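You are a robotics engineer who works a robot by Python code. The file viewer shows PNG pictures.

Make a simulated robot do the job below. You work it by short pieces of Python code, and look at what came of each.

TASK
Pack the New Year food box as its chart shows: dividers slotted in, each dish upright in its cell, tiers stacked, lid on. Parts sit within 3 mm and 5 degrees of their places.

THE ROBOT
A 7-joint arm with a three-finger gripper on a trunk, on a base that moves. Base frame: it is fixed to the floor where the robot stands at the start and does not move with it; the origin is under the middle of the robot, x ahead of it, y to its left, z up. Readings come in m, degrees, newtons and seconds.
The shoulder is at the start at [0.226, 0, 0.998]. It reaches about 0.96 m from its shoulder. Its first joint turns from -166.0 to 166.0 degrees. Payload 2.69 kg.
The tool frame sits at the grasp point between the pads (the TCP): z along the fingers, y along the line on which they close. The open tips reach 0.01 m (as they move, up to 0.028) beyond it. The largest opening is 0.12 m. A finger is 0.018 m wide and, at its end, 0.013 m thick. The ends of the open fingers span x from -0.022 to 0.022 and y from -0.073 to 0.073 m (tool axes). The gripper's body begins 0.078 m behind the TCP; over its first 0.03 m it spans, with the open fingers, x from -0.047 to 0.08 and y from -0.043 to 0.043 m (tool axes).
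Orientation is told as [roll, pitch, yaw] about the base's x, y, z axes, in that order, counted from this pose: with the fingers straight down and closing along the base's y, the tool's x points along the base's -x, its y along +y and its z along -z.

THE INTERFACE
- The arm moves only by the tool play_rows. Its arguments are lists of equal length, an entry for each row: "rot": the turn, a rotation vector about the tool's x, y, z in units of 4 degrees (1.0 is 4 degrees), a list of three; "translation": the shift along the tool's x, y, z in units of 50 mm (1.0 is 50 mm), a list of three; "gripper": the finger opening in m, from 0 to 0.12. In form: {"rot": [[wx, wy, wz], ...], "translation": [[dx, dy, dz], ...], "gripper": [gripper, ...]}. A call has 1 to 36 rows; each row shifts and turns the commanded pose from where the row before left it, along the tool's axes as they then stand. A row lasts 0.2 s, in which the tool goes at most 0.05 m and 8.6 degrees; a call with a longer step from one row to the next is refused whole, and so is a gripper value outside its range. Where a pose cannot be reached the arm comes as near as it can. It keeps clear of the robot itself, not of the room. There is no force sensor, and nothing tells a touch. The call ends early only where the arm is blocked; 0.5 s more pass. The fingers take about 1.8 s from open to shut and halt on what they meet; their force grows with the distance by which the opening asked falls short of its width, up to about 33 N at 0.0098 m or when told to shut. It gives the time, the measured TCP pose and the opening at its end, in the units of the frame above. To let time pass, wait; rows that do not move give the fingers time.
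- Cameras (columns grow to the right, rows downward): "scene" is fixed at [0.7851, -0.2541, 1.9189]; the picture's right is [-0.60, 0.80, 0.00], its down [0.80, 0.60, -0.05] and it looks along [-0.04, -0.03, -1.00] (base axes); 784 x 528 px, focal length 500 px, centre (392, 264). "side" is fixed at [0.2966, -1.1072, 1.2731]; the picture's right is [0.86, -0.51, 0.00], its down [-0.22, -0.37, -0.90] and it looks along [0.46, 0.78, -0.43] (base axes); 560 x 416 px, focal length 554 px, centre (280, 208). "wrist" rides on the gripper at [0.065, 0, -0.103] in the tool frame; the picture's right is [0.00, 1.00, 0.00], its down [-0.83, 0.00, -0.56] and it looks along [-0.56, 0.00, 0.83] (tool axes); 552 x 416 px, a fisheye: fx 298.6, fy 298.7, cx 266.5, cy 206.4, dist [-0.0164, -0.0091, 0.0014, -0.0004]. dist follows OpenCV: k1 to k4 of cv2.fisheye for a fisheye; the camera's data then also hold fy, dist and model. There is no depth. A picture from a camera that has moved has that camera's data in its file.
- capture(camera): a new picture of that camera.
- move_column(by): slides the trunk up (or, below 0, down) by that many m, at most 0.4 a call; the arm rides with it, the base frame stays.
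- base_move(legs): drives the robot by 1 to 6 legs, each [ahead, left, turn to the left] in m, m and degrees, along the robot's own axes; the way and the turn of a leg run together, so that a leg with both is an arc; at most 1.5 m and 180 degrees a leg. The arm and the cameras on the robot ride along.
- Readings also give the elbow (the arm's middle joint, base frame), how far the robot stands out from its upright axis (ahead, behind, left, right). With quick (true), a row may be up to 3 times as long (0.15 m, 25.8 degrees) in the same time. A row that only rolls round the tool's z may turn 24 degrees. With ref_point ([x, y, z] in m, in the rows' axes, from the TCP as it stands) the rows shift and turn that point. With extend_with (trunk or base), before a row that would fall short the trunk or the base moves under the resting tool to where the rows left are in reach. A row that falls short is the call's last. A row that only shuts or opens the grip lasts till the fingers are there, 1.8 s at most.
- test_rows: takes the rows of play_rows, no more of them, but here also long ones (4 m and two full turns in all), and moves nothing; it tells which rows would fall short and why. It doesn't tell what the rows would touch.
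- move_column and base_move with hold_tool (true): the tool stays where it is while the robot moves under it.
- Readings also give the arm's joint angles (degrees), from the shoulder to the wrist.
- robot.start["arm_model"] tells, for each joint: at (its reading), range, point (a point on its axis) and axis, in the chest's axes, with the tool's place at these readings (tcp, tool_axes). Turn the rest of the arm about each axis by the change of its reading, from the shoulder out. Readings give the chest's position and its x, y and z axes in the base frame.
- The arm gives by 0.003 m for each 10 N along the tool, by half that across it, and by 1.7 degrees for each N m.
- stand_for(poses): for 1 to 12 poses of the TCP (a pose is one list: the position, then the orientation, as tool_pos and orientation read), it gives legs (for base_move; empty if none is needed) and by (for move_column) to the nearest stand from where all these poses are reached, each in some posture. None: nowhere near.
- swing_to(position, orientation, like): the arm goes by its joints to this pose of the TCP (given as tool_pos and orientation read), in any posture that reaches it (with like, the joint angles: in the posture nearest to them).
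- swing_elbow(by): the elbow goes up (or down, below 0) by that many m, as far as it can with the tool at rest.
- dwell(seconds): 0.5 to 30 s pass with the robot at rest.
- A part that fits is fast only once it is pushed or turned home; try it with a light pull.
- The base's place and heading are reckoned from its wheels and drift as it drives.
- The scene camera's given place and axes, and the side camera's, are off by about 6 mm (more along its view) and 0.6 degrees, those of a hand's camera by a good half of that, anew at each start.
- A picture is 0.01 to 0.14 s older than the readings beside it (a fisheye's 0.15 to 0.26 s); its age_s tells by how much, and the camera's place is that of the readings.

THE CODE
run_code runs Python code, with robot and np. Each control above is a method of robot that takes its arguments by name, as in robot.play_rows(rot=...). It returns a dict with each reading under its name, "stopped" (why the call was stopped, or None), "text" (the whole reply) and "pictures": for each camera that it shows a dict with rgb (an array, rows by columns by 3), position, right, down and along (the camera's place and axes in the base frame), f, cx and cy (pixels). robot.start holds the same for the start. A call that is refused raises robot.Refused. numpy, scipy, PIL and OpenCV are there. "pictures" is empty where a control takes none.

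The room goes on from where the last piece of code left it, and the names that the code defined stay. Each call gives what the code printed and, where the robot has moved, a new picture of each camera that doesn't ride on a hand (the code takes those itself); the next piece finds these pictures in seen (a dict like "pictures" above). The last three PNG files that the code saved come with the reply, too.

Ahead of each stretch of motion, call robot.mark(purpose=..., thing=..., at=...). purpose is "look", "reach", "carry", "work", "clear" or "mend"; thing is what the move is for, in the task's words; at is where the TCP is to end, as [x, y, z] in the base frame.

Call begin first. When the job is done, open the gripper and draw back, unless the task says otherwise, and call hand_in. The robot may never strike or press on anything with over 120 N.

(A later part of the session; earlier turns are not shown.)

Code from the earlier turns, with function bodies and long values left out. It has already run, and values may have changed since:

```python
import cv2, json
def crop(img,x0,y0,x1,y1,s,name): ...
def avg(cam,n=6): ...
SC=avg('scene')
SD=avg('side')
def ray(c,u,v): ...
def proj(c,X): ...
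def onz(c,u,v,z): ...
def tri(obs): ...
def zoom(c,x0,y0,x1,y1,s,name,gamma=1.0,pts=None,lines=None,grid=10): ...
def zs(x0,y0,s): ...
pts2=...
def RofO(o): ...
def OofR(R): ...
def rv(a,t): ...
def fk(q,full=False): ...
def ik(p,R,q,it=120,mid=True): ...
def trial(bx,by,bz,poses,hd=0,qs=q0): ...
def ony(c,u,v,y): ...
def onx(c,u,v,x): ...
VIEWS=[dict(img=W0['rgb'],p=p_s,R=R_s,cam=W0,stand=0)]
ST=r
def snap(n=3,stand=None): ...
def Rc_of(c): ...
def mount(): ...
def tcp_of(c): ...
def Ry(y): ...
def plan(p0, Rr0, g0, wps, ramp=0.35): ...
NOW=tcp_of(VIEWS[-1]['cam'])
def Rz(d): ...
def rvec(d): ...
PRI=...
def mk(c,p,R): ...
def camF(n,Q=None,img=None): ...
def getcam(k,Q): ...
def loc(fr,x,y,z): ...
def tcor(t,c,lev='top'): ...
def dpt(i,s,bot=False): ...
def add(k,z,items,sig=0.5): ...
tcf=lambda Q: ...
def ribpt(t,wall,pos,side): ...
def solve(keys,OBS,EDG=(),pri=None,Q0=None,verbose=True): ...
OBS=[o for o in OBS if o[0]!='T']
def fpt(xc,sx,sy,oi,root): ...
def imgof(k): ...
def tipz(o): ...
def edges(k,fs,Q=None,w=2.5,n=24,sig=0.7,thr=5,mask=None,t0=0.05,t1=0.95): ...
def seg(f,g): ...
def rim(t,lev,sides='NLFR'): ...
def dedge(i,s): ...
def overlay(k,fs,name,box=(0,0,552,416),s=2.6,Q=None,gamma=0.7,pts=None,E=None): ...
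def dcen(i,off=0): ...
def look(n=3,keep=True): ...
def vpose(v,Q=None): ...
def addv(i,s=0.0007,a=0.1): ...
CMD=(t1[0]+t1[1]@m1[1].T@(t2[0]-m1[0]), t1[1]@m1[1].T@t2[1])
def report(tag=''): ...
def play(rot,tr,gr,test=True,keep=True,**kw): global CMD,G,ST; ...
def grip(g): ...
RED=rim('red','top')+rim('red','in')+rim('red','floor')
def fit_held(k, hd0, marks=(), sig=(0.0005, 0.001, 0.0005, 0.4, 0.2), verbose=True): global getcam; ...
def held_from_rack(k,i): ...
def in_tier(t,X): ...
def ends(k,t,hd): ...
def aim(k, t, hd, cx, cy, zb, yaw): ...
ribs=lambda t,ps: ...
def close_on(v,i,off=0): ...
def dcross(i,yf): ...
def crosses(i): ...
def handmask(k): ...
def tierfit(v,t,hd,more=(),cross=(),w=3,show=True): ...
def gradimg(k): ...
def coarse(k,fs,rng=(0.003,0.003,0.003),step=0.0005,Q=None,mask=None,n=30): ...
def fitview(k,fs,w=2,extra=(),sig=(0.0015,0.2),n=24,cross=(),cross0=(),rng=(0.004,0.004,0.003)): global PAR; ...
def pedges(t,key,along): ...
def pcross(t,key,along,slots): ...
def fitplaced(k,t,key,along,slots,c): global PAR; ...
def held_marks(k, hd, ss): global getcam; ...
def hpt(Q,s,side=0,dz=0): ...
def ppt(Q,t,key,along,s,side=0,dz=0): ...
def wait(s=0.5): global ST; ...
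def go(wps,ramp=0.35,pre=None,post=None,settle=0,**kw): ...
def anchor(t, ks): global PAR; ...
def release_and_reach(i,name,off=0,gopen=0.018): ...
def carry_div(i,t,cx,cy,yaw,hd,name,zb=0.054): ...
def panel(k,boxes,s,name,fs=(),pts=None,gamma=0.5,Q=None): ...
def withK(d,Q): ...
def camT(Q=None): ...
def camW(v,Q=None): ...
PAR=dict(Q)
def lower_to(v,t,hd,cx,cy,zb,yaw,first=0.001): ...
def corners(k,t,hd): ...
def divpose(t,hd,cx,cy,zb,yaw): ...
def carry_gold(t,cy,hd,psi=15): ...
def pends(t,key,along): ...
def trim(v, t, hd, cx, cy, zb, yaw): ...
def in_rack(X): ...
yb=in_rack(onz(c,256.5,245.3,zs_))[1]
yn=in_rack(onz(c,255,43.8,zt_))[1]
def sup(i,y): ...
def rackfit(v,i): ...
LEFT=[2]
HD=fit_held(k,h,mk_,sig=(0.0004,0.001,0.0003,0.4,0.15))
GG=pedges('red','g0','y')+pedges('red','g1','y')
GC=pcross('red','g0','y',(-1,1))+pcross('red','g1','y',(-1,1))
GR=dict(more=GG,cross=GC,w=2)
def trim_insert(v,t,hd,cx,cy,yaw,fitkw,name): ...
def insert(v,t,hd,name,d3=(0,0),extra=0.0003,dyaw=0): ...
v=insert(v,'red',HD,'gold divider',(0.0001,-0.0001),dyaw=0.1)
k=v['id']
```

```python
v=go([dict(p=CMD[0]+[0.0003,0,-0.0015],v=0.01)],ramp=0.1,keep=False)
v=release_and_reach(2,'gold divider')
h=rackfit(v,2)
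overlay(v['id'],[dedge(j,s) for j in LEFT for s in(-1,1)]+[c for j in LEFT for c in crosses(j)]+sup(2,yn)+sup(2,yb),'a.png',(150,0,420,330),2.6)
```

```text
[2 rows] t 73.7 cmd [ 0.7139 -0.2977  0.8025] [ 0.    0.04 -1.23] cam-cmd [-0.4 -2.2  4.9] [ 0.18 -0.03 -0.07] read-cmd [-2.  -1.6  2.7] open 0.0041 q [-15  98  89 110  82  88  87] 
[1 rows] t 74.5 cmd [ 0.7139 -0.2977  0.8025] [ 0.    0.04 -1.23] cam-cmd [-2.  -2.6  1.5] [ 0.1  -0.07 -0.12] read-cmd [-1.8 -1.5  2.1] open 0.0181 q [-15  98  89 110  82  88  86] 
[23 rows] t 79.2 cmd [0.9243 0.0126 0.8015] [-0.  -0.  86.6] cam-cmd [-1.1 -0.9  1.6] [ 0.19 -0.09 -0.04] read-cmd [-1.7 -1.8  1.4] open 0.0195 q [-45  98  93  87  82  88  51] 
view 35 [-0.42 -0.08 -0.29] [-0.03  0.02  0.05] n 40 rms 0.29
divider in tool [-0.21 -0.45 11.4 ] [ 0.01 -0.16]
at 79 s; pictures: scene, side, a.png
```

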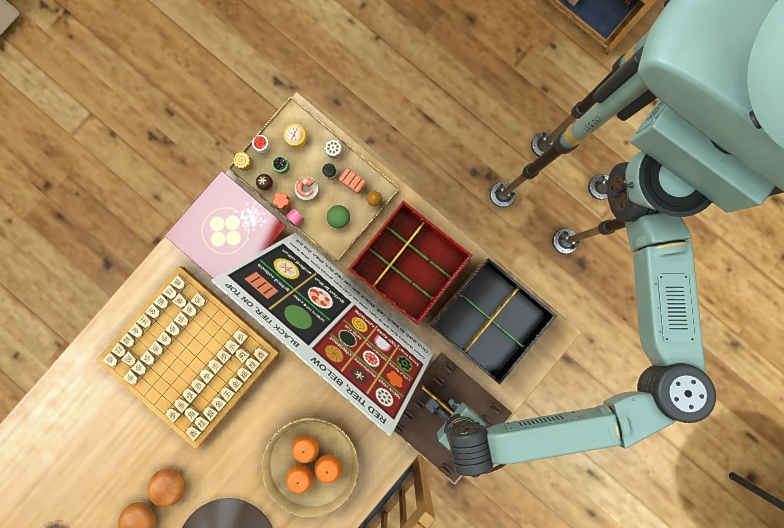

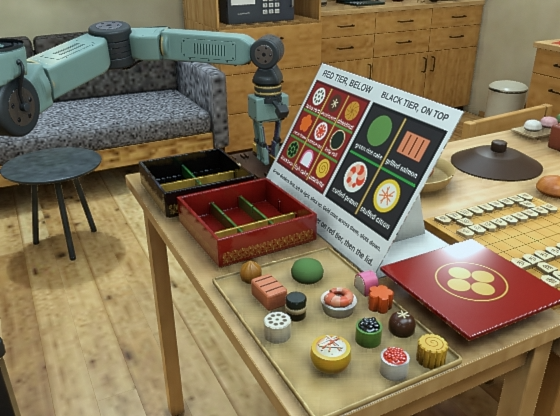

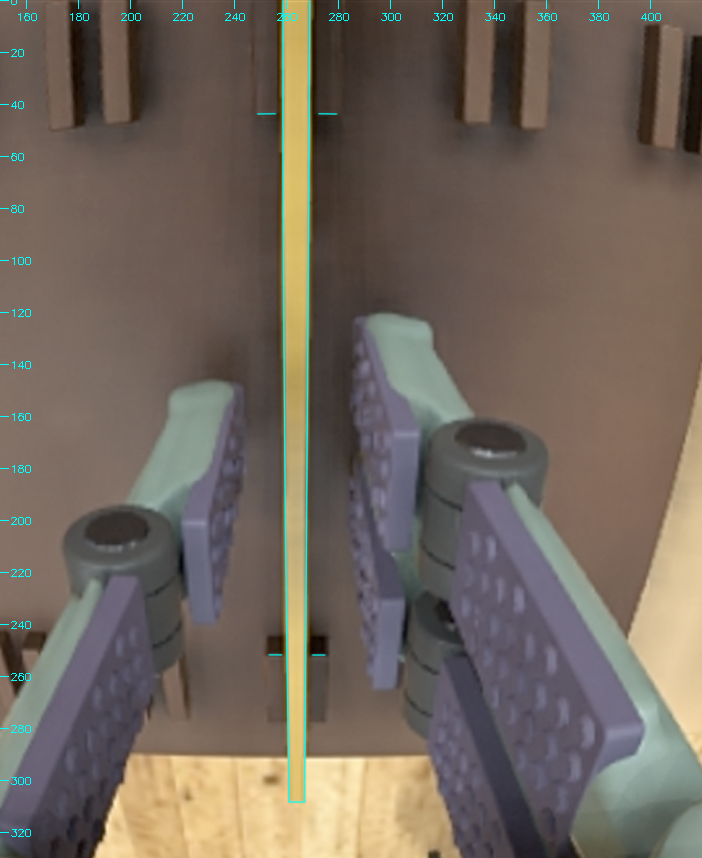

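```python
h[1]=-0.0003;h[3]=0.08
hh=h.copy(); hh[3]=-0.10   # the hand's turn stops about 0.2 degrees short
v=carry_gold('red',0.0309,hh); k=v['id']
mk_=held_marks(k,h,[-0.0908]); print(mk_)
HD=fit_held(k,h,mk_,sig=(0.0004,0.001,0.0003,0.4,0.15))
E=tierfit(v,'red',HD,**GR)
PAR['y0']=np.array([-0.0312,-0.0312,0,0,0]); PRI['y0']=(PAR['y0'].copy(),np.array([.0004,.0004,.001,.003,.003]))
for w_ in(3,1.5): PAR=solve(['y0'],[],edges(k,pedges('red','y0','x'),w=w_,n=30),verbose=False)
print('first gold',(PAR['y0']*1000).round(2))
overlay(k,RED+GG+GC,'a.png',(0,0,552,340),2.5,pts=ribs('red',(-1,1)),gamma=0.6)
panel(k,[(240,80,290,130),(240,250,290,320),(120,80,170,130),(140,185,190,235)],7,'b.png',pts=ribs('red',(-1,1)),gamma=0.6)
```

```text
[25 rows] t 85.0 cmd [ 0.7154 -0.2348  0.8336] [ 0.   -0.16 -1.51] cam-cmd [-2.1 -2.4  1. ] [ 0.15  0.23 -0.14] read-cmd [-2.  -2.5  1.4] open 0.004 q [-26  99  85 117  79  90  90] 
[(-0.0908, array([264.04253248, 308.20479651]))]
held [-0.15 -0.26 11.28] [ 0.08 -0.18]
view 36 [-0.11  1.27 -0.05] [ 0.05 -0.21  0.11] n 284 rms 0.39
bottom ends in tier mm [[89.5, 30.42, 29.03], [-92.09, 31.08, 29.17]] tool [ 0.2  -0.14 -1.54] pose-cmd [-2.21 -1.09  0.98]
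first gold [-31.29 -31.25   0.     1.23   1.19]
at 85 s; pictures: scene, side, a.png, b.png
```

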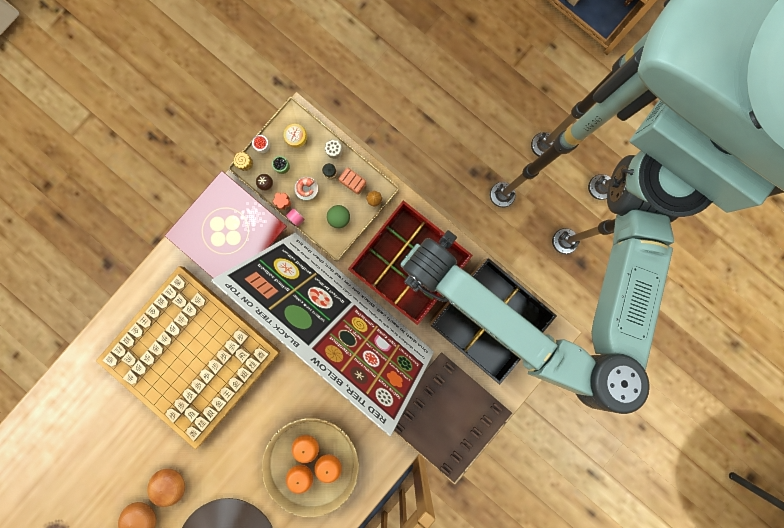

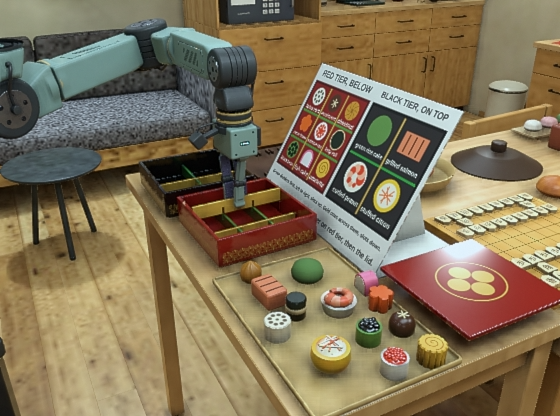

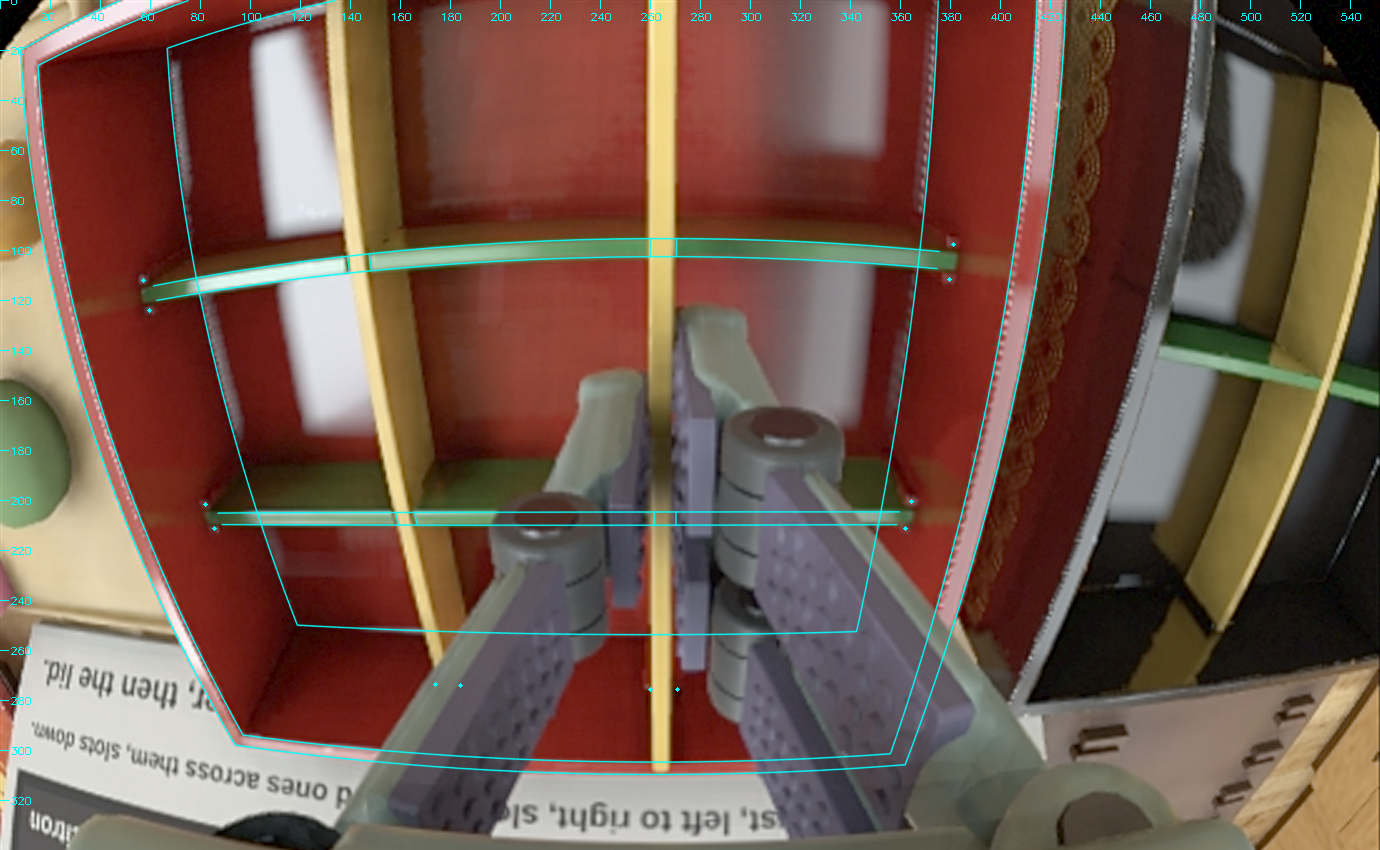

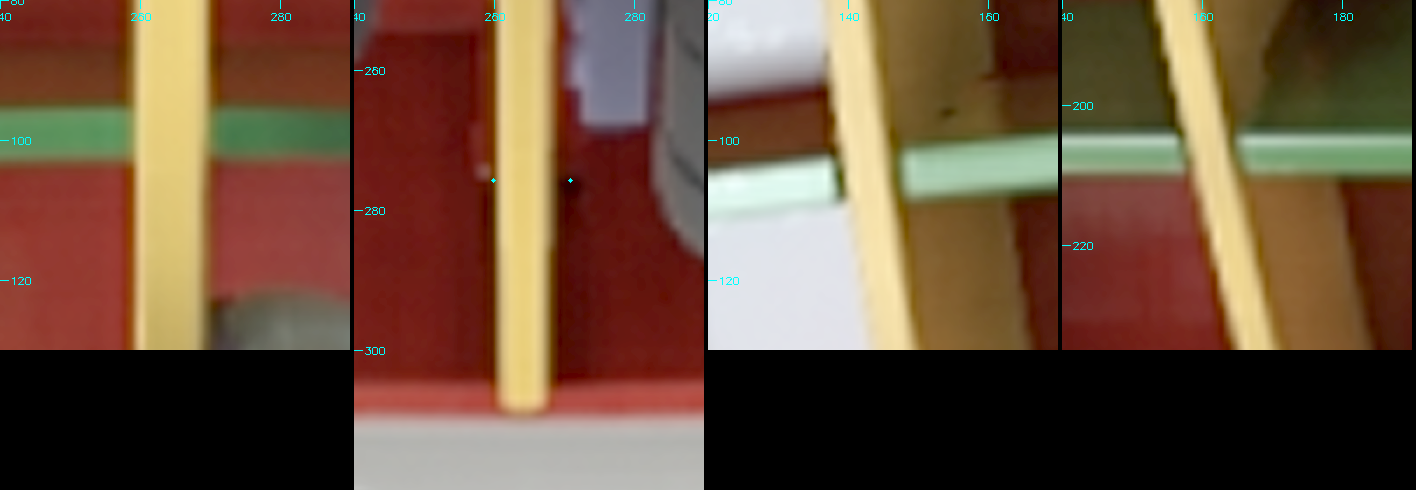

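```python
v=trim_insert(v,'red',HD,-0.0001,0.0312,0,GR,'gold divider'); k=v['id']
overlay(k,RED+GG,'a.png',(0,0,552,340),2.2,pts=ribs('red',(-1,1)),gamma=0.6)
panel(k,[(240,90,290,140),(240,270,290,325)],7,'b.png',pts=ribs('red',(-1,1)),gamma=0.6)
```

```text
trim mm [ 1.21  0.42 -2.8 ] yaw 0.21
[7 rows] t 86.5 cmd [ 0.7166 -0.2344  0.8308] [ 0.   -0.16 -1.3 ] cam-cmd [-1.8 -2.3  1.4] [ 0.11  0.18 -0.43] read-cmd [-2.7 -1.1  1.3] open 0.004 q [-26  99  85 117  80  90  90] 
view 37 [-0.87  1.46 -0.73] [ 0.05 -0.22  0.28] n 279 rms 0.4
bottom ends in tier mm [[90.25, 31.18, 26.01], [-91.34, 31.57, 25.95]] tool [ 0.16 -0.2  -1.45] pose-cmd [-2.69 -0.88  0.66]
bottom ends in tier mm [[90.25, 31.18, 26.01], [-91.34, 31.57, 25.95]] tool [ 0.16 -0.2  -1.45] pose-cmd [-2.69 -0.88  0.66]
[10 rows] t 88.6 cmd [ 0.7169 -0.2346  0.8045] [ 0.   -0.16 -1.3 ] cam-cmd [-3.6 -2.2  2.3] [ 0.08  0.1  -0.29] read-cmd [-2.1 -1.7  1.7] open 0.004 q [-26  97  88 118  83  88  90] 
[(-0.0908, array([264.10268775, 309.16406785]))]
view 38 [ 0.2   1.45 -0.28] [-0.03 -0.21  0.13] n 219 rms 0.33
bottom ends in tier mm [[89.92, 31.06, 1.18], [-91.67, 31.49, 0.87]] tool [ 0.05 -0.28 -1.47] pose-cmd [-3.39 -0.75  1.98]
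at 89 s; pictures: scene, side, a.png, b.png
```

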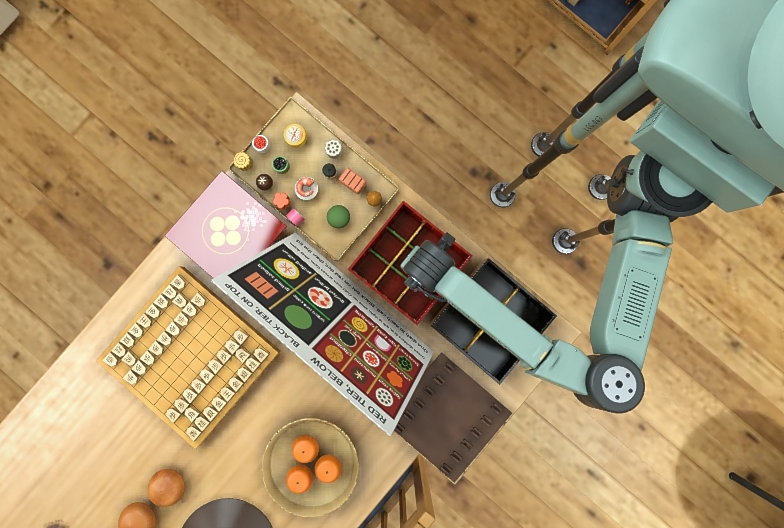

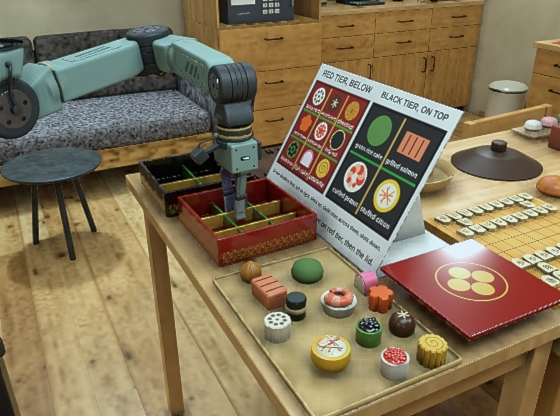

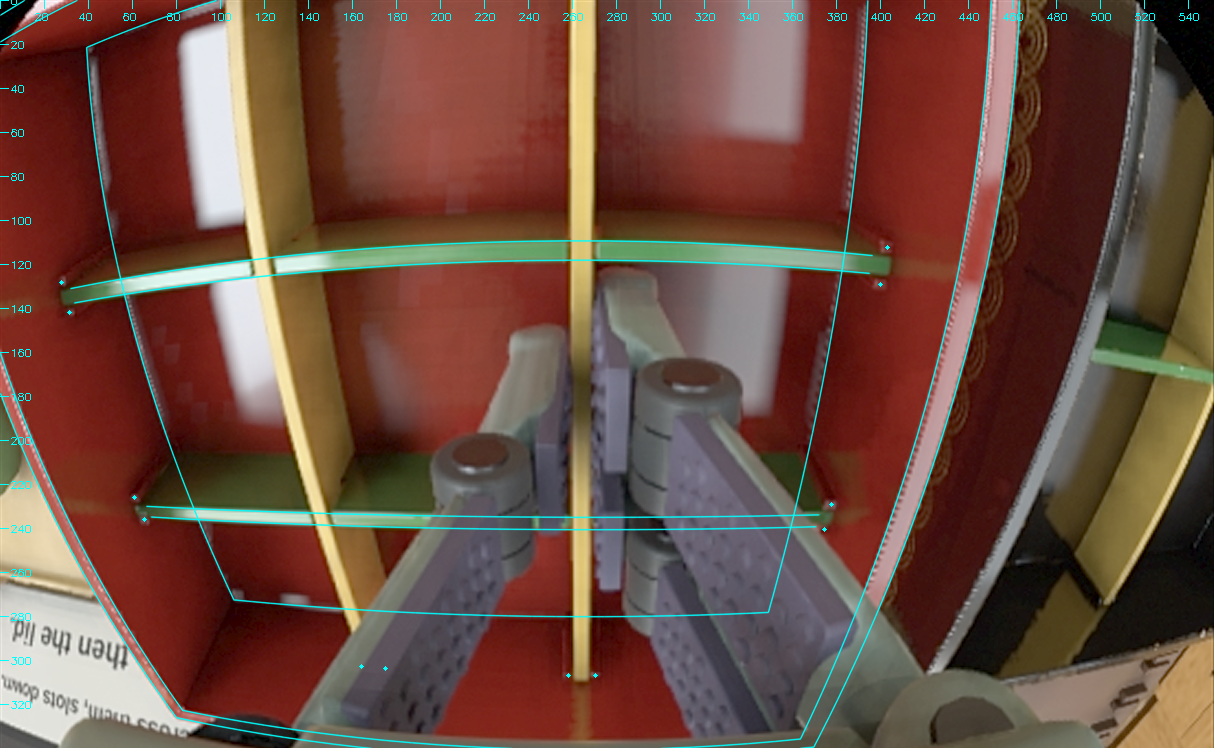

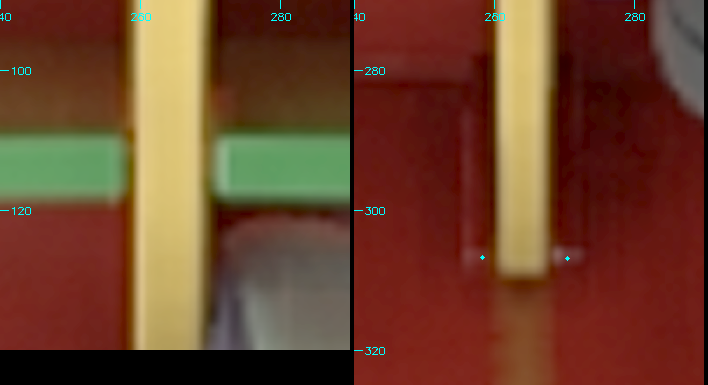

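```python
cT=camT(); b=zs(170,60,6)
print('single finger back (x=+9):',[(onx(cT,*b(u,v_),0.009)*1000).round(1)[1:].tolist() for u,v_ in[(427,524),(365,514),(300,526),(258,550),(253,600),(205,700),(157,803)]])
print('double finger back (x=+22):',[(onx(cT,*b(u,v_),0.022)*1000).round(1)[1:].tolist() for u,v_ in[(710,371),(780,364),(850,373),(882,392),(888,430),(935,520),(985,600)]])
print('hub single',[(onx(cT,*b(u,v_),0.0095)*1000).round(1)[1:].tolist() for u,v_ in[(132,858),(5,885),(262,885),(132,805),(132,945)]])
print('hub double',[(onx(cT,*b(u,v_),0.0225)*1000).round(1)[1:].tolist() for u,v_ in[(1030,650),(1166,690),(880,690),(1025,602),(1025,745)]])
anchor('red',[37,38])
D0={}
for n in['lotus','kelp','citron','roe','omel','beans','mush','carrot','prawn','salmon','chest','rice','fish']:
    o=pts2[n]; D0[n]=tri([(camF('sc'),*o[0][1:]),(camF('sd'),*o[1][1:])])[0]; print(n,D0[n].round(4))
cell=lambda i,j:loc(PAR['red'],i*0.0623,j*0.0623,0.824)
poses=[('lotus',cell(1,1),(0,0,134)),('chest',cell(1,-1),(0,0,44)),('beans',cell(-1,1),(0,0,224)),('omel',cell(-1,-1),(0,0,-46)),('fish',cell(-1,0),(0,0,89)),
('prawn',(0.66,0.0,0.81),(0,0,0)),('rice',(0.755,0.0,0.81),(0,0,0)),('citron',(0.657,-0.09,0.81),(0,0,0)),('p omel',(0.76,-0.71,0.81),(0,0,0)),('p chest',(0.647,-0.42,0.81),(0,0,0)),('p lotus',(0.61,-0.565,0.81),(0,0,0))]
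for st in[(0.08,-0.28,0),(0.06,-0.30,0)]:
    print(st); trial(*st,poses,qs=[-26,97,88,118,83,88,0])
```

```text
single finger back (x=+9): [[-11.2, 28.4], [-16.4, 30.7], [-21.4, 28.4], [-24.1, 23.6], [-22.9, 14.2], [-23.6, -1.4], [-24.2, -14.4]]
double finger back (x=+22): [[10.7, 27.9], [16.3, 30.2], [21.5, 28.3], [23.3, 23.8], [22.3, 15.0], [22.6, -1.8], [23.4, -13.7]]
hub single [[-24.2, -21.1], [-31.1, -23.9], [-16.4, -23.8], [-25.5, -15.4], [-22.5, -29.5]]
hub double [[24.3, -20.9], [30.6, -25.1], [15.5, -25.8], [25.4, -14.9], [21.7, -31.2]]
red [ 0.7138 -0.2668 -1.4111] -> [ 0.716  -0.2668 -1.2545]
lotus [ 0.6111 -0.5659  0.791 ]
kelp [ 0.6576 -0.5405  0.7965]
citron [ 0.6409 -0.6533  0.7936]
roe [ 0.7028 -0.7064  0.7873]
omel [ 0.7594 -0.7138  0.7928]
beans [ 0.7134 -0.6403  0.7884]
mush [ 0.7684 -0.6472  0.7917]
carrot [ 0.779  -0.5867  0.7894]
prawn [ 0.7216 -0.5594  0.7803]
salmon [ 0.644  -0.4845  0.7923]
chest [ 0.6471 -0.42    0.7979]
rice [ 0.7285 -0.4624  0.7769]
fish [ 0.7895 -0.5361  0.7927]
(0.08, -0.28, 0)
lotus      err    0.0 margin  24.9 [-63.  99.  87. 107.  81.  90.   2.] [0.5  0.02 1.05]
chest      err    0.0 margin  24.9 [-48.  99.  87. 108.  81.  90.  76.] [ 0.57 -0.04  1.05]
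beans      err    0.0 margin  16.5 [-78.  98.  83. 130.  79.  90. -96.] [0.41 0.06 1.05]
omel       err    0.0 margin  15.1 [-59.  97.  82. 132.  80.  91. 152.] [0.52 0.01 1.04]
fish       err    0.0 margin  14.8 [-69.  98.  83. 132.  79.  90.  28.] [0.46 0.04 1.05]
prawn      err    0.0 margin  10.3 [-95.  95.  86. 113.  84.  91. 162.] [0.31 0.08 1.03]
rice       err    0.0 margin   8.2 [-80.  95.  88.  96.  85.  92. 164.] [0.4  0.07 1.03]
citron     err    0.0 margin  23.8 [-90.  97.  86. 123.  82.  90. 147.] [0.34 0.08 1.04]
p omel     err    0.0 margin  25.1 [  8.  97.  93.  70.  82.  90. 102.] [ 0.65 -0.36  1.04]
p chest    err    0.0 margin  18.1 [-43.  97.  85. 129.  81.  89.  94.] [ 0.59 -0.06  1.05]
p lotus    err    0.0 margin  26.0 [-18.  98.  87. 120.  82.  89.  78.] [ 0.65 -0.21  1.05]
(0.06, -0.3, 0)
lotus      err    0.0 margin  24.8 [-62.  99.  88. 102.  81.  90.   6.] [ 0.48 -0.    1.05]
chest      err    0.0 margin  24.8 [-49.  99.  88. 104.  81.  90.  81.] [ 0.54 -0.05  1.05]
beans      err    0.0 margin  20.9 [-78.  98.  84. 126.  80.  90. -92.] [0.39 0.04 1.05]
omel       err    0.0 margin  14.6 [-61.  96.  82. 129.  81.  92. 157.] [ 0.49 -0.01  1.04]
fish       err    0.0 margin  18.7 [-70.  98.  84. 128.  79.  90.  33.] [0.44 0.02 1.05]
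prawn      err    0.0 margin   7.1 [-92.  95.  87. 107.  84.  92. 165.] [0.3  0.06 1.03]
rice       err    0.0 margin   4.3 [-77.  95.  88.  89.  85.  92. 168.] [0.4  0.04 1.03]
citron     err    0.0 margin  21.5 [-89.  96.  86. 118.  83.  90. 151.] [0.33 0.06 1.04]
p omel     err    0.0 margin  25.1 [  6.  97.  93.  70.  82.  90. 105.] [ 0.64 -0.37  1.04]
p chest    err    0.0 margin  20.3 [-46.  97.  86. 127.  82.  89.  99.] [ 0.56 -0.07  1.05]
p lotus    err    0.0 margin  26.0 [-21.  98.  87. 120.  82.  89.  82.] [ 0.63 -0.2   1.05]
at 89 s; pictures: none, as the robot has not moved
```

```python
p=CMD[0]; robot.mark(purpose='clear',thing='gold divider',at=[p[0],p[1],0.94])
v=go([dict(p=p+[0,0,0.02],v=0.12,r=0.004),dict(p=p+[0,0,0.05],g=0.02,r=0.02),dict(p=[p[0]-0.01,p[1]-0.03,0.94],R=Ry(0),g=0.05)],pre=0.018,settle=3)
k=v['id']; PAR['y0']=np.array([-0.0313,-0.0313,0,0.001,0.001]); PAR['y1']=np.array([0.0313,0.0313,0,0.001,0.001]); PAR['y2']=np.array([0.,0,0,0.001,0.001])
RALL=rim('red','top')+rim('red','in')+GG+pedges('red','y0','x')+pedges('red','y1','x')
BALL=rim('blk','top')+rim('blk','in')+pedges('blk','g2','y')+pedges('blk','y2','x')
E=fitview(k,RALL,w=2,n=24); KB=k
overlay(k,[],'a.png',(0,0,552,340),2.5,gamma=0.7)
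c_before=NOW[0]-CMD[0]; s0=ST
robot.mark(purpose='reach',thing='lotus root',at=[0.65,-0.555,0.94])
ST=robot.base_move(legs=[[-0.06,-0.29,0]]); print(ST['text'])
CMD=(CMD[0]+[-0.06,-0.29,0],CMD[1]); STAND=2
v=wait()
overlay(v['id'],[],'b.png',(0,0,552,340),2.5,gamma=0.8)
```

```text
[10 rows] t 91.0 cmd [ 0.7069 -0.2646  0.94  ] [ 0.  0. -0.] cam-cmd [-3.9 -2.1  2.1] [-0.12 -0.35 -0.14] read-cmd [-3.5 -0.3  0.9] open 0.0495 q [-21 107  75 110  69  98  88] 
view 39 [ 2.25  2.81 -0.72] [-0.06 -0.06  0.29] n 288 rms 0.37
time: 94.1
tool_pos: [0.6428, -0.5555, 0.9404]
orientation: [-0.1, -0.3, -0.2]
opening: 0.0495
joint angles: [-20.9, 107.3, 74.9, 109.7, 68.8, 97.5, 87.6]
elbow: [0.6261, -0.1963, 1.1157]
trunk travel left (down, up): [-0.577, 0.037]
robot x, y, heading: [0.0672, -0.2868, -0.0]
stands out: [0.643, 0.306, 0.306, 0.312]
chest position: [0.1948, -0.2885, 0.9991]
chest axes: [[1.0, 0.0011, -0.0001], [-0.0011, 1.0, 0.0002], [0.0001, -0.0002, 1.0]]
[dwell] t 94.6 cmd [ 0.6469 -0.5546  0.94  ] [ 0.  0. -0.] cam-cmd [-4.3 -0.4  2.1] [-0.11 -0.25 -0.18] read-cmd [-4.2 -1.   0.4] open 0.0495 q [-21 107  75 110  69  98  88]
at 95 s; pictures: scene, side, a.png, b.png
```

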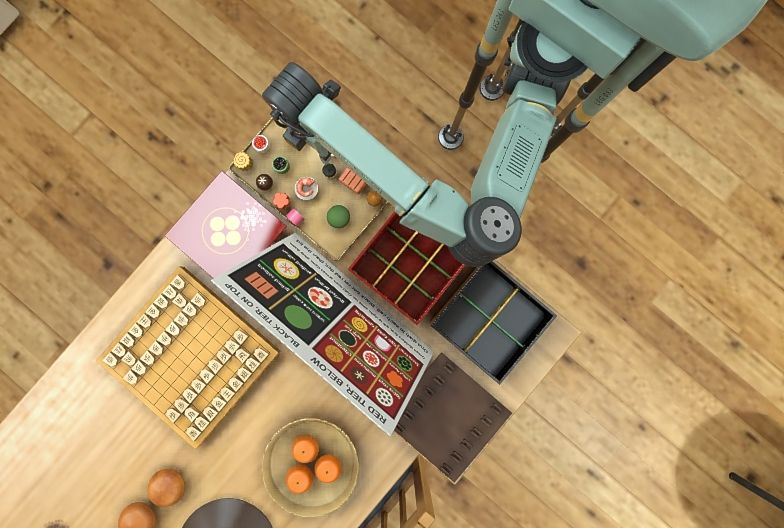

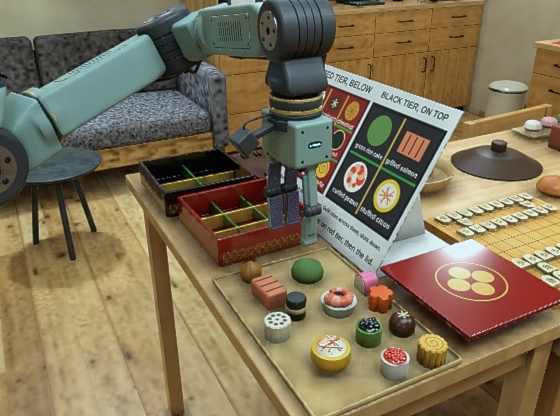

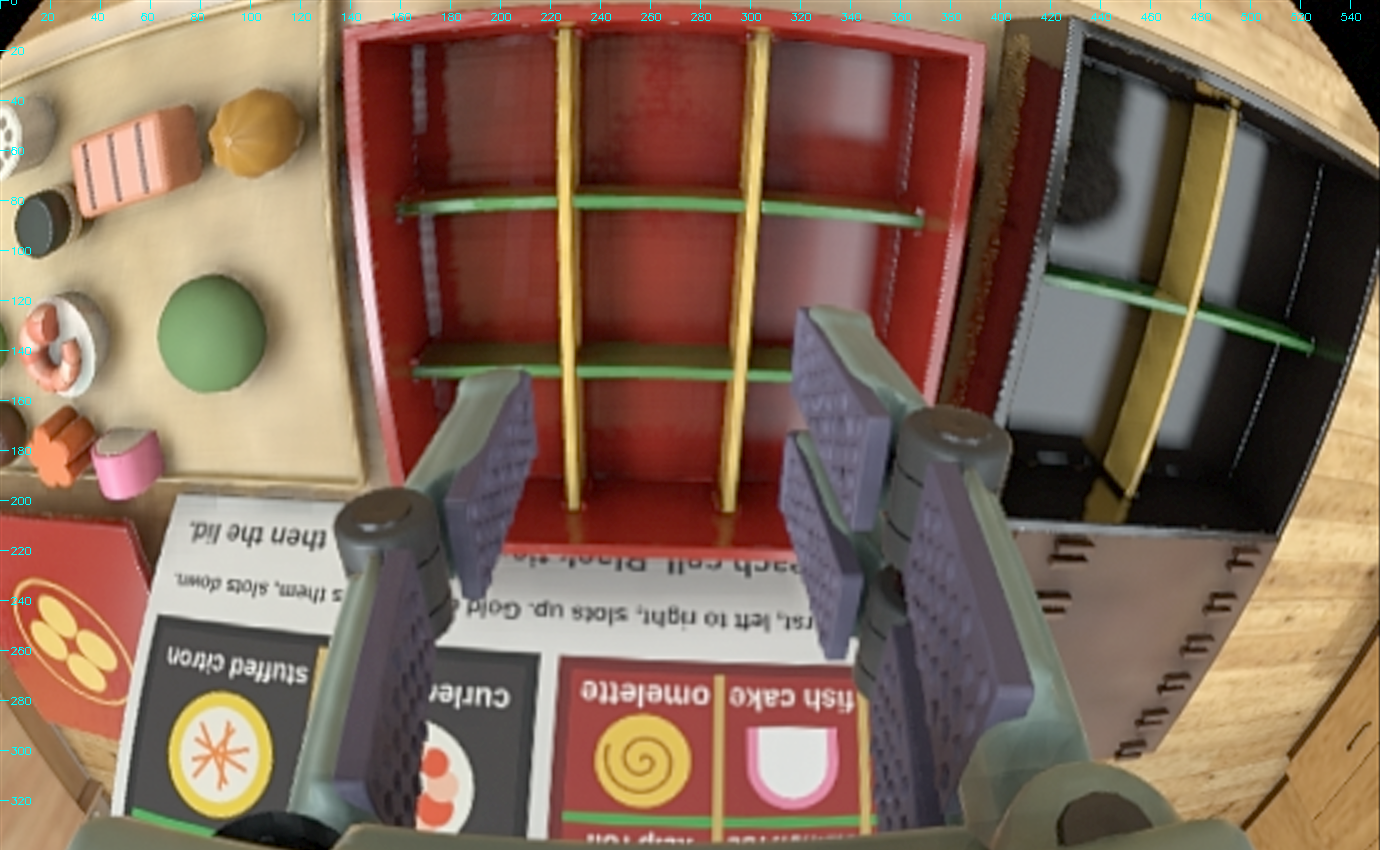

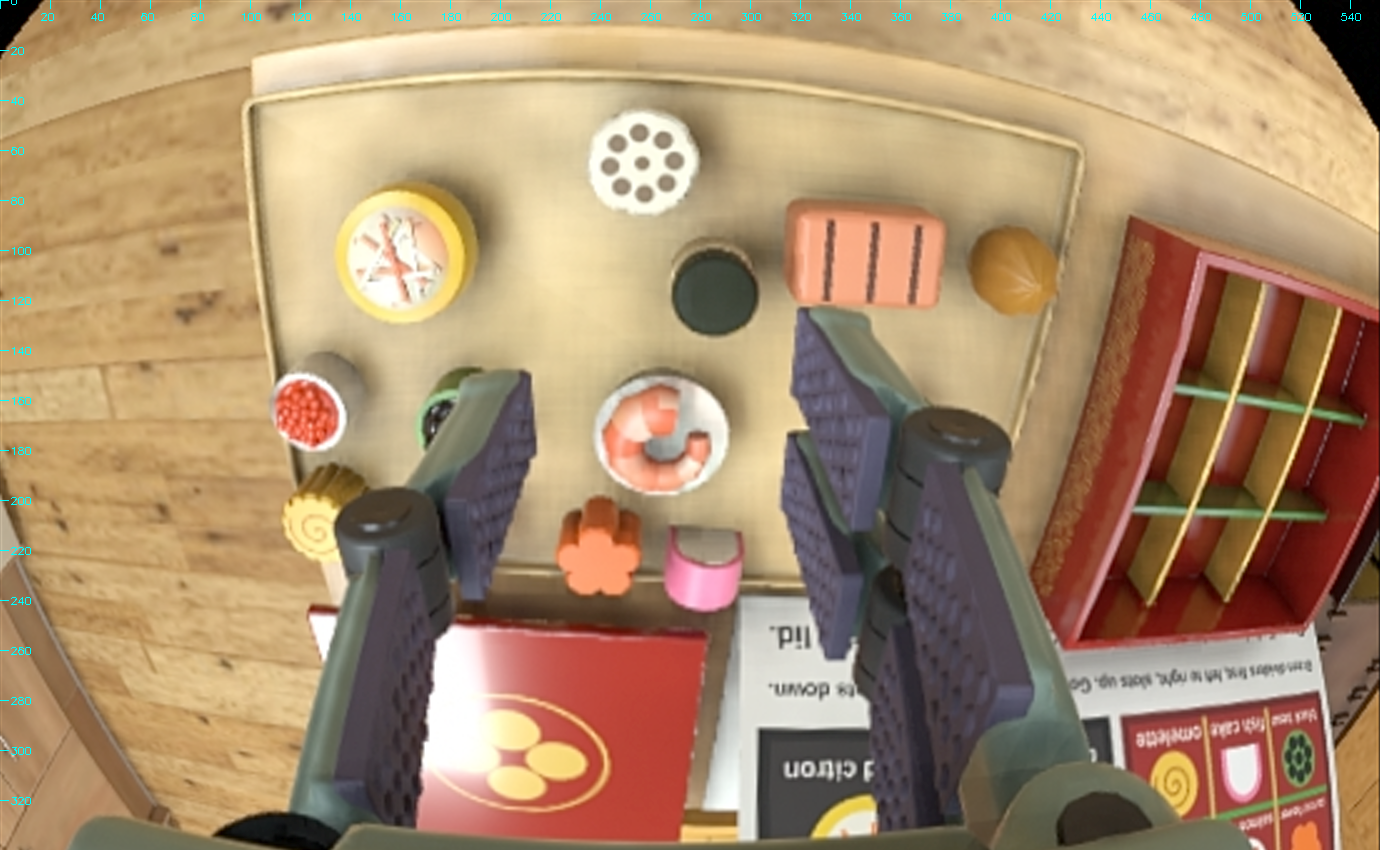

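```python
KT=v['id']; print(KB,KT)
zoom(v['cam'],100,30,310,250,6,'a.png',1.1)
zoom(v['cam'],290,60,440,140,7,'b.png',1.1)
zoom(VIEWS[KB]['cam'],0,25,140,210,6.5,'c.png',1.1)
```

```text
39 40
at 95 s; pictures: a.png, b.png, c.png
```

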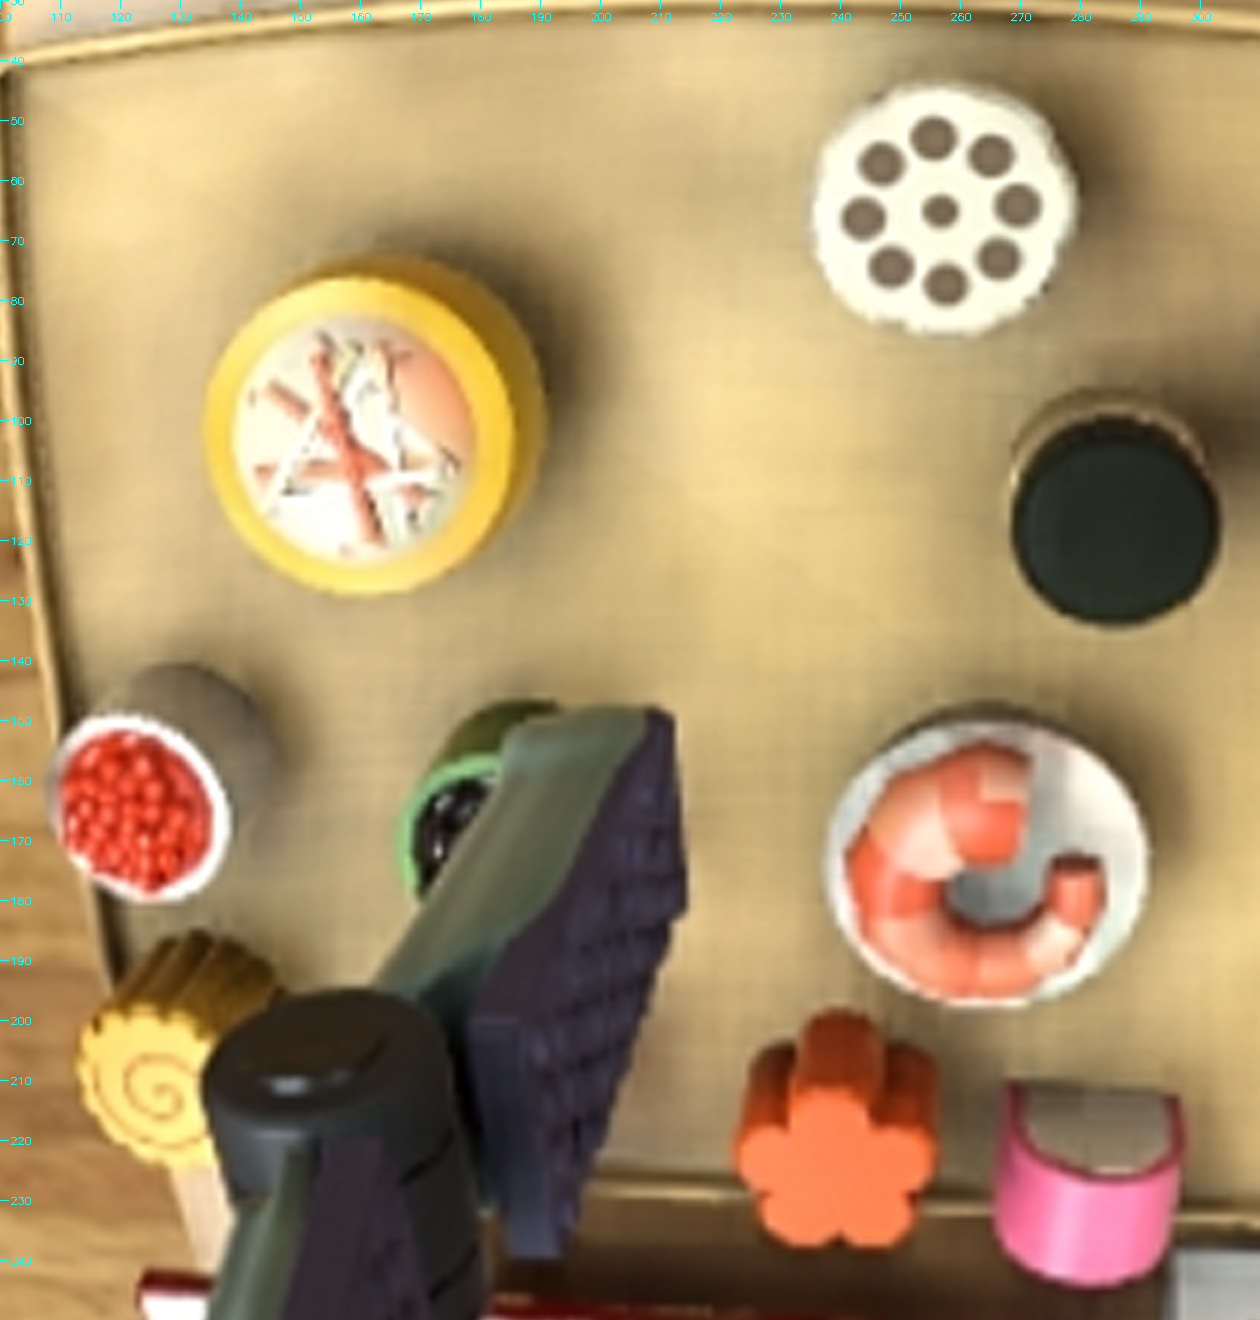

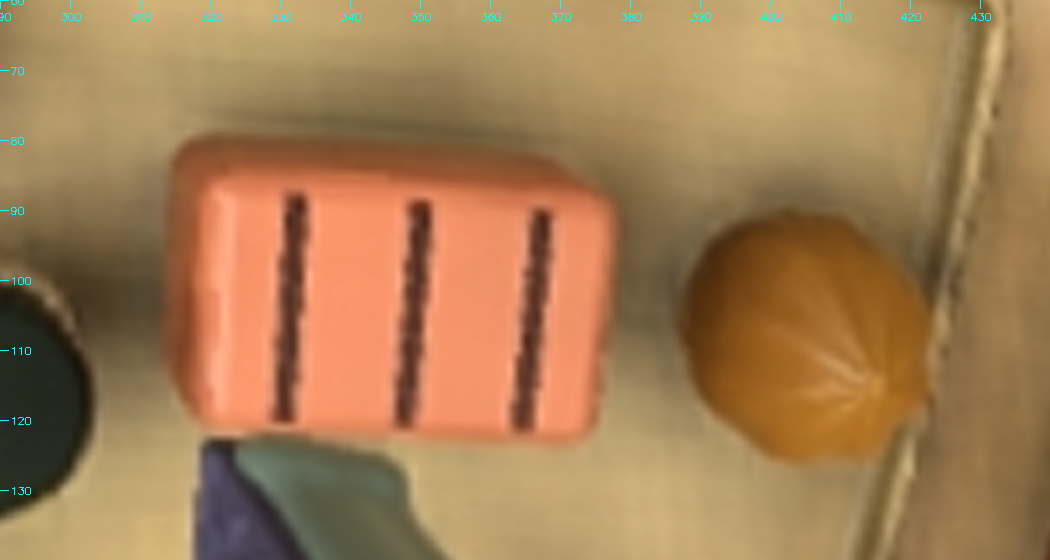

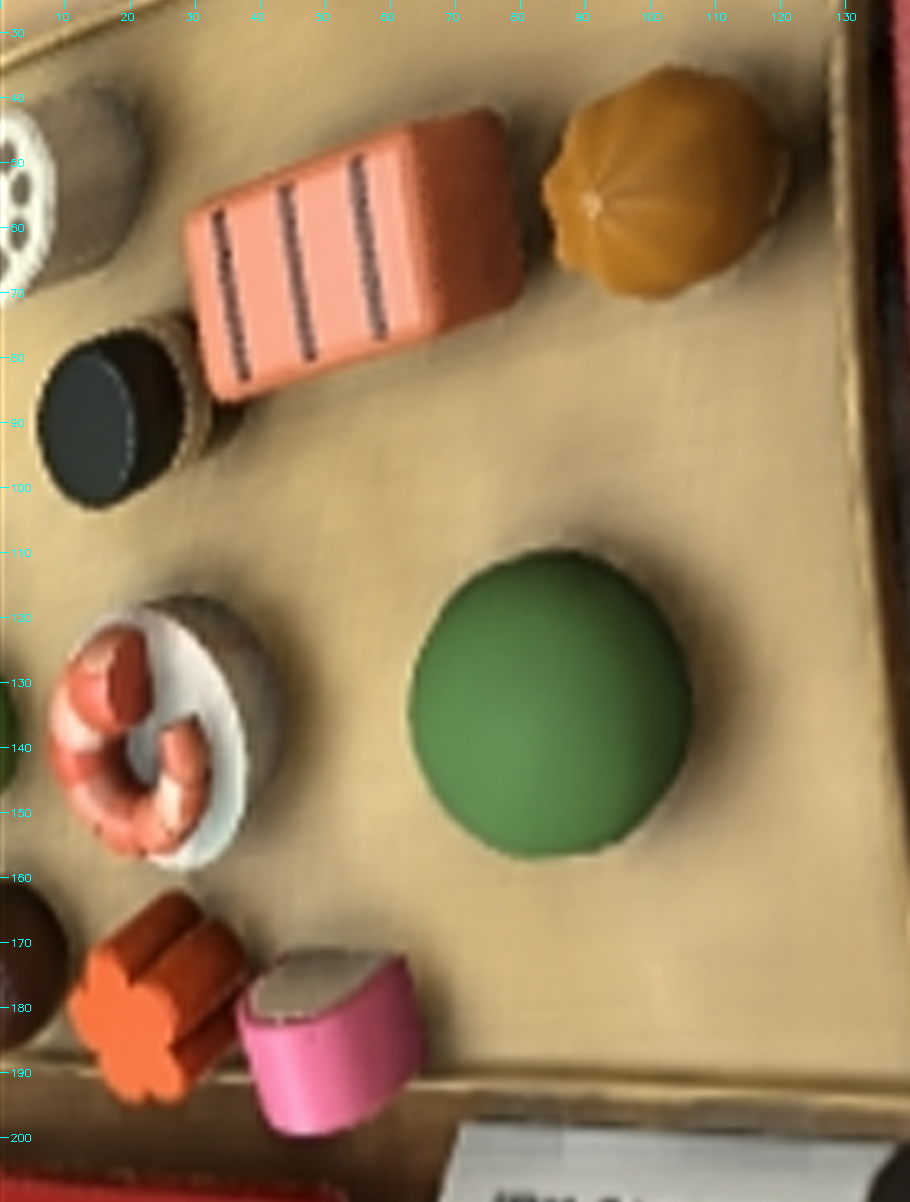

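```python
a=zs(100,30,6); b=zs(290,60,7); c=zs(0,25,6.5); sdz=zs(225,245,5.8)
FO={
'lotus':[(40,a(940,211))],'kelp':[(40,a(1116,531)),(39,c(87,420))],'roe':[(40,a(141,807))],'omel':[(40,a(160,1088))],'carrot':[(40,a(838,1172)),(39,c(125,1025))],
'prawn':[(40,a(988,862))],'citron':[(40,a(360,435))],'chest':[(40,b(873,388)),(39,c(594,205))],'rice':[(39,c(552,703))],'beans':[],'mush':[],'fish':[],'lidc':[],'lidA':[],
'lidB':[(40,(283.0,253.5))],
's1a':[(40,b(296,194)),(39,c(217,211)),('sd',sdz(234,270))],'s1b':[(40,b(282,422)),(39,c(245,381)),('sd',sdz(336,236))],
's2a':[(40,b(420,201)),(39,c(284,184)),('sd',sdz(202,239))],'s2b':[(40,b(404,427)),(39,c(310,361)),('sd',sdz(303,206))],
's3a':[(40,b(542,209)),(39,c(357,156)),('sd',sdz(172,209))],'s3b':[(40,b(522,431)),(39,c(381,340)),('sd',sdz(272,178))],
'fishL':[(40,a(1181,1095)),(39,c(405,953))]}
O2=[]
for n,l in FO.items():
    l=list(l)
    if n in pts2: l+=[('sc',pts2[n][0][1:]),('sd',pts2[n][1][1:])]
    PAR['p_'+n]=tri([(getcam(kk,PAR),*px) for kk,px in l])[0]
    for kk,px in l: O2.append((kk,(lambda Q,n=n:Q['p_'+n]),np.array(px),0.6))
SC0=SC; SCn=avg('scene',4); SDn=avg('side',4)
_imgof=imgof
def imgof(k): return {'sc':SCn,'sd':SDn}[k]['rgb'] if isinstance(k,str) else VIEWS[k]['img']
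addv(39,0.001,0.15); addv(40,0.002,0.2); PAR['red']=PAR['red']-[0.002,0.0025,0]
PAR['v40'][:3]+=coarse(40,RALL,(0.005,0.005,0))
for it in range(2):
    m=np.zeros((528,784),np.uint8); cv2.fillPoly(m,[np.array([(380,190),(440,170),(540,190),(520,270),(470,270),(395,225)])],1)
    EE=edges(39,RALL+BALL,w=2 if it==0 else 1.5,n=16,sig=0.6)+edges(40,RALL,w=2 if it==0 else 1.5,n=14,sig=0.7)+edges('sc',rim('red','top')+rim('blk','top','NLF'),w=1.5,n=10,sig=0.8,mask=m)
    PAR=solve(['red','blk','v39','v40','sct','scr','sdt','sdr']+['p_'+n for n in FO],O2+[o for o in OBS if o[0] in('sc','sd') and 'dpt' in o[1].__qualname__],EE,verbose=it==1)
overlay(40,RALL,'a.png',(380,60,552,280),4.5)
```

```text
rms 0.59
  red [ 0.7144 -0.2681 -1.6168] +- [0.0007 0.0009 0.114 ]
  blk [ 0.7063 -0.0443 -3.2772] +- [0.0007 0.0009 0.1441]
  v39 [ 0.0006  0.0018 -0.0007 -0.1427 -0.1175 -0.0646] +- [0.0007 0.0009 0.0002 0.0731 0.1148 0.104 ]
  v40 [ 0.0008 -0.0026  0.0005 -0.1224  0.0736 -0.0783] +- [0.001  0.001  0.0008 0.1077 0.1476 0.1088]
  sct [-0.0003 -0.0053 -0.0061] +- [0.0049 0.0051 0.0015]
  scr [-0.1707 -0.0222 -0.2129] +- [0.241  0.2459 0.1035]
  sdt [ 0.0014  0.002  -0.0102] +- [0.003  0.0032 0.0033]
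  sdr [ 0.1364  0.3691 -0.2712] +- [0.1383 0.32   0.1105]
  p_lotus [ 0.6092 -0.5654  0.7907] +- [0.0011 0.0012 0.0012]
  p_kelp [ 0.6555 -0.5403  0.7958] +- [0.0011 0.0011 0.0009]
  p_roe [ 0.7003 -0.7056  0.7872] +- [0.0014 0.0014 0.0013]
  p_omel [ 0.7559 -0.7136  0.7931] +- [0.0015 0.0014 0.0014]
  p_carrot [ 0.7759 -0.5867  0.7896] +- [0.0013 0.0012 0.0011]
  p_prawn [ 0.7188 -0.5592  0.7799] +- [0.0013 0.0011 0.0014]
  p_citron [ 0.638  -0.6523  0.793 ] +- [0.0013 0.0013 0.0012]
  p_chest [ 0.6448 -0.4207  0.7981] +- [0.0009 0.001  0.0007]
  p_rice [ 0.7267 -0.4612  0.7753] +- [0.0011 0.0012 0.0012]
  p_beans [ 0.7105 -0.64    0.7883] +- [0.0015 0.0015 0.0015]
  p_mush [ 0.7651 -0.6469  0.7915] +- [0.0016 0.0015 0.0016]
  p_fish [ 0.7868 -0.5361  0.7925] +- [0.0015 0.0015 0.0015]
  p_lidc [ 0.9052 -0.6416  0.7966] +- [0.0018 0.0015 0.002 ]
  p_lidA [ 0.804  -0.732   0.7944] +- [0.0018 0.0016 0.0018]
  p_lidB [ 0.8149 -0.5383  0.7932] +- [0.0015 0.0011 0.0016]
  p_s1a [ 0.6273 -0.5011  0.7925] +- [0.001  0.0011 0.0009]
  p_s1b [ 0.6575 -0.5007  0.7922] +- [0.001  0.001  0.0009]
  p_s2a [ 0.627  -0.4851  0.7925] +- [0.001  0.0011 0.0008]
  p_s2b [ 0.6572 -0.4846  0.7926] +- [0.001  0.001  0.0008]
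  p_s3a [ 0.6267 -0.4688  0.7924] +- [0.001  0.0011 0.0008]
  p_s3b [ 0.6569 -0.4685  0.7926] +- [0.001  0.001  0.0008]
  p_fishL [ 0.7773 -0.5224  0.7635] +- [0.0013 0.0011 0.0013]
at 95 s; pictures: a.png
```

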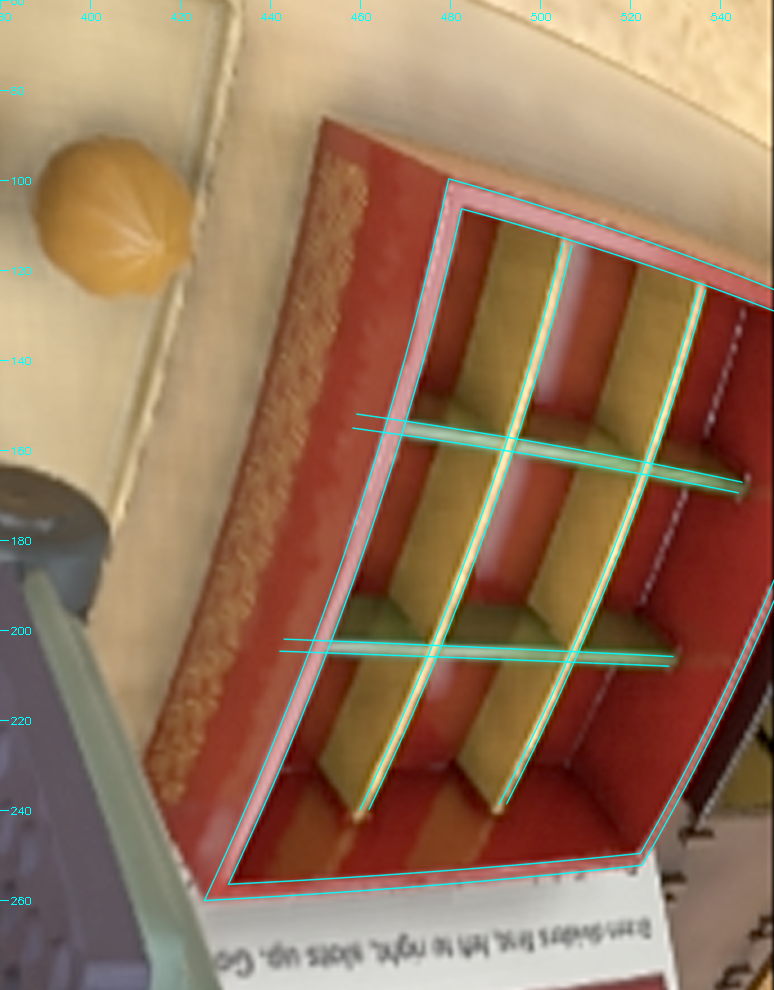

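```python
ZT=0.7628
p40,R40=vpose(VIEWS[40]); print(p40,OofR(R40))
PAR['st2']=np.array([0.0005,-0.002,0.]); PAR['v40'][:3]-=[0.0005,-0.002,0]
CMD=(p40.copy(),CMD[1]); VIEWS[40]['cmd']=CMD; BIAS=np.zeros(3)
def circ(c,r,z,n=40): t=np.linspace(0,2*np.pi,n); return np.c_[c[0]+r*np.cos(t),c[1]+r*np.sin(t),np.full(n,z)]
DI={'lotus':[(.018,0),(.018,.028)],'kelp':[(.015,0),(.015,.033)],'roe':[(.018,0),(.018,.0235)],'omel':[(.018,0),(.018,.030)],'beans':[(.018,0),(.018,.024)],'carrot':[(.018,0),(.018,.027)],
'prawn':[(.022,0),(.026,.017)],'citron':[(.016,0),(.026,.017),(.0235,.029)],'mush':[(.016,0),(.018,.011),(.013,.022)],'chest':[(.012,0),(.0175,.012),(.013,.024)],'rice':[(.022,0),(.026,.010),(.018,.022)]}
DC={n:PAR['p_'+n][:2].copy() for n in list(DI)+['fish']}; DC['salmon']=(PAR['p_s2a']+PAR['p_s2b'])[:2]/2
def dishlines(cam,names): return [proj(cam,circ(DC[n],r,ZT+z)) for n in names for r,z in DI[n]]
zoom(imgof(40),100,30,440,250,4.1,'a.png',1.0,lines=dishlines(getcam(40,PAR),DI),grid=20)
zoom(SD,225,245,465,400,5.8,'b.png',0.9,lines=dishlines(getcam('sd',PAR),DI),grid=20)
zoom(imgof(33),0,20,110,290,4.5,'c.png',0.9,grid=20)
```

```text
[ 0.64335626 -0.55759208  0.94254921] [-0.23160783 -0.17883453 -0.26254338]
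at 95 s; pictures: a.png, b.png, c.png
```

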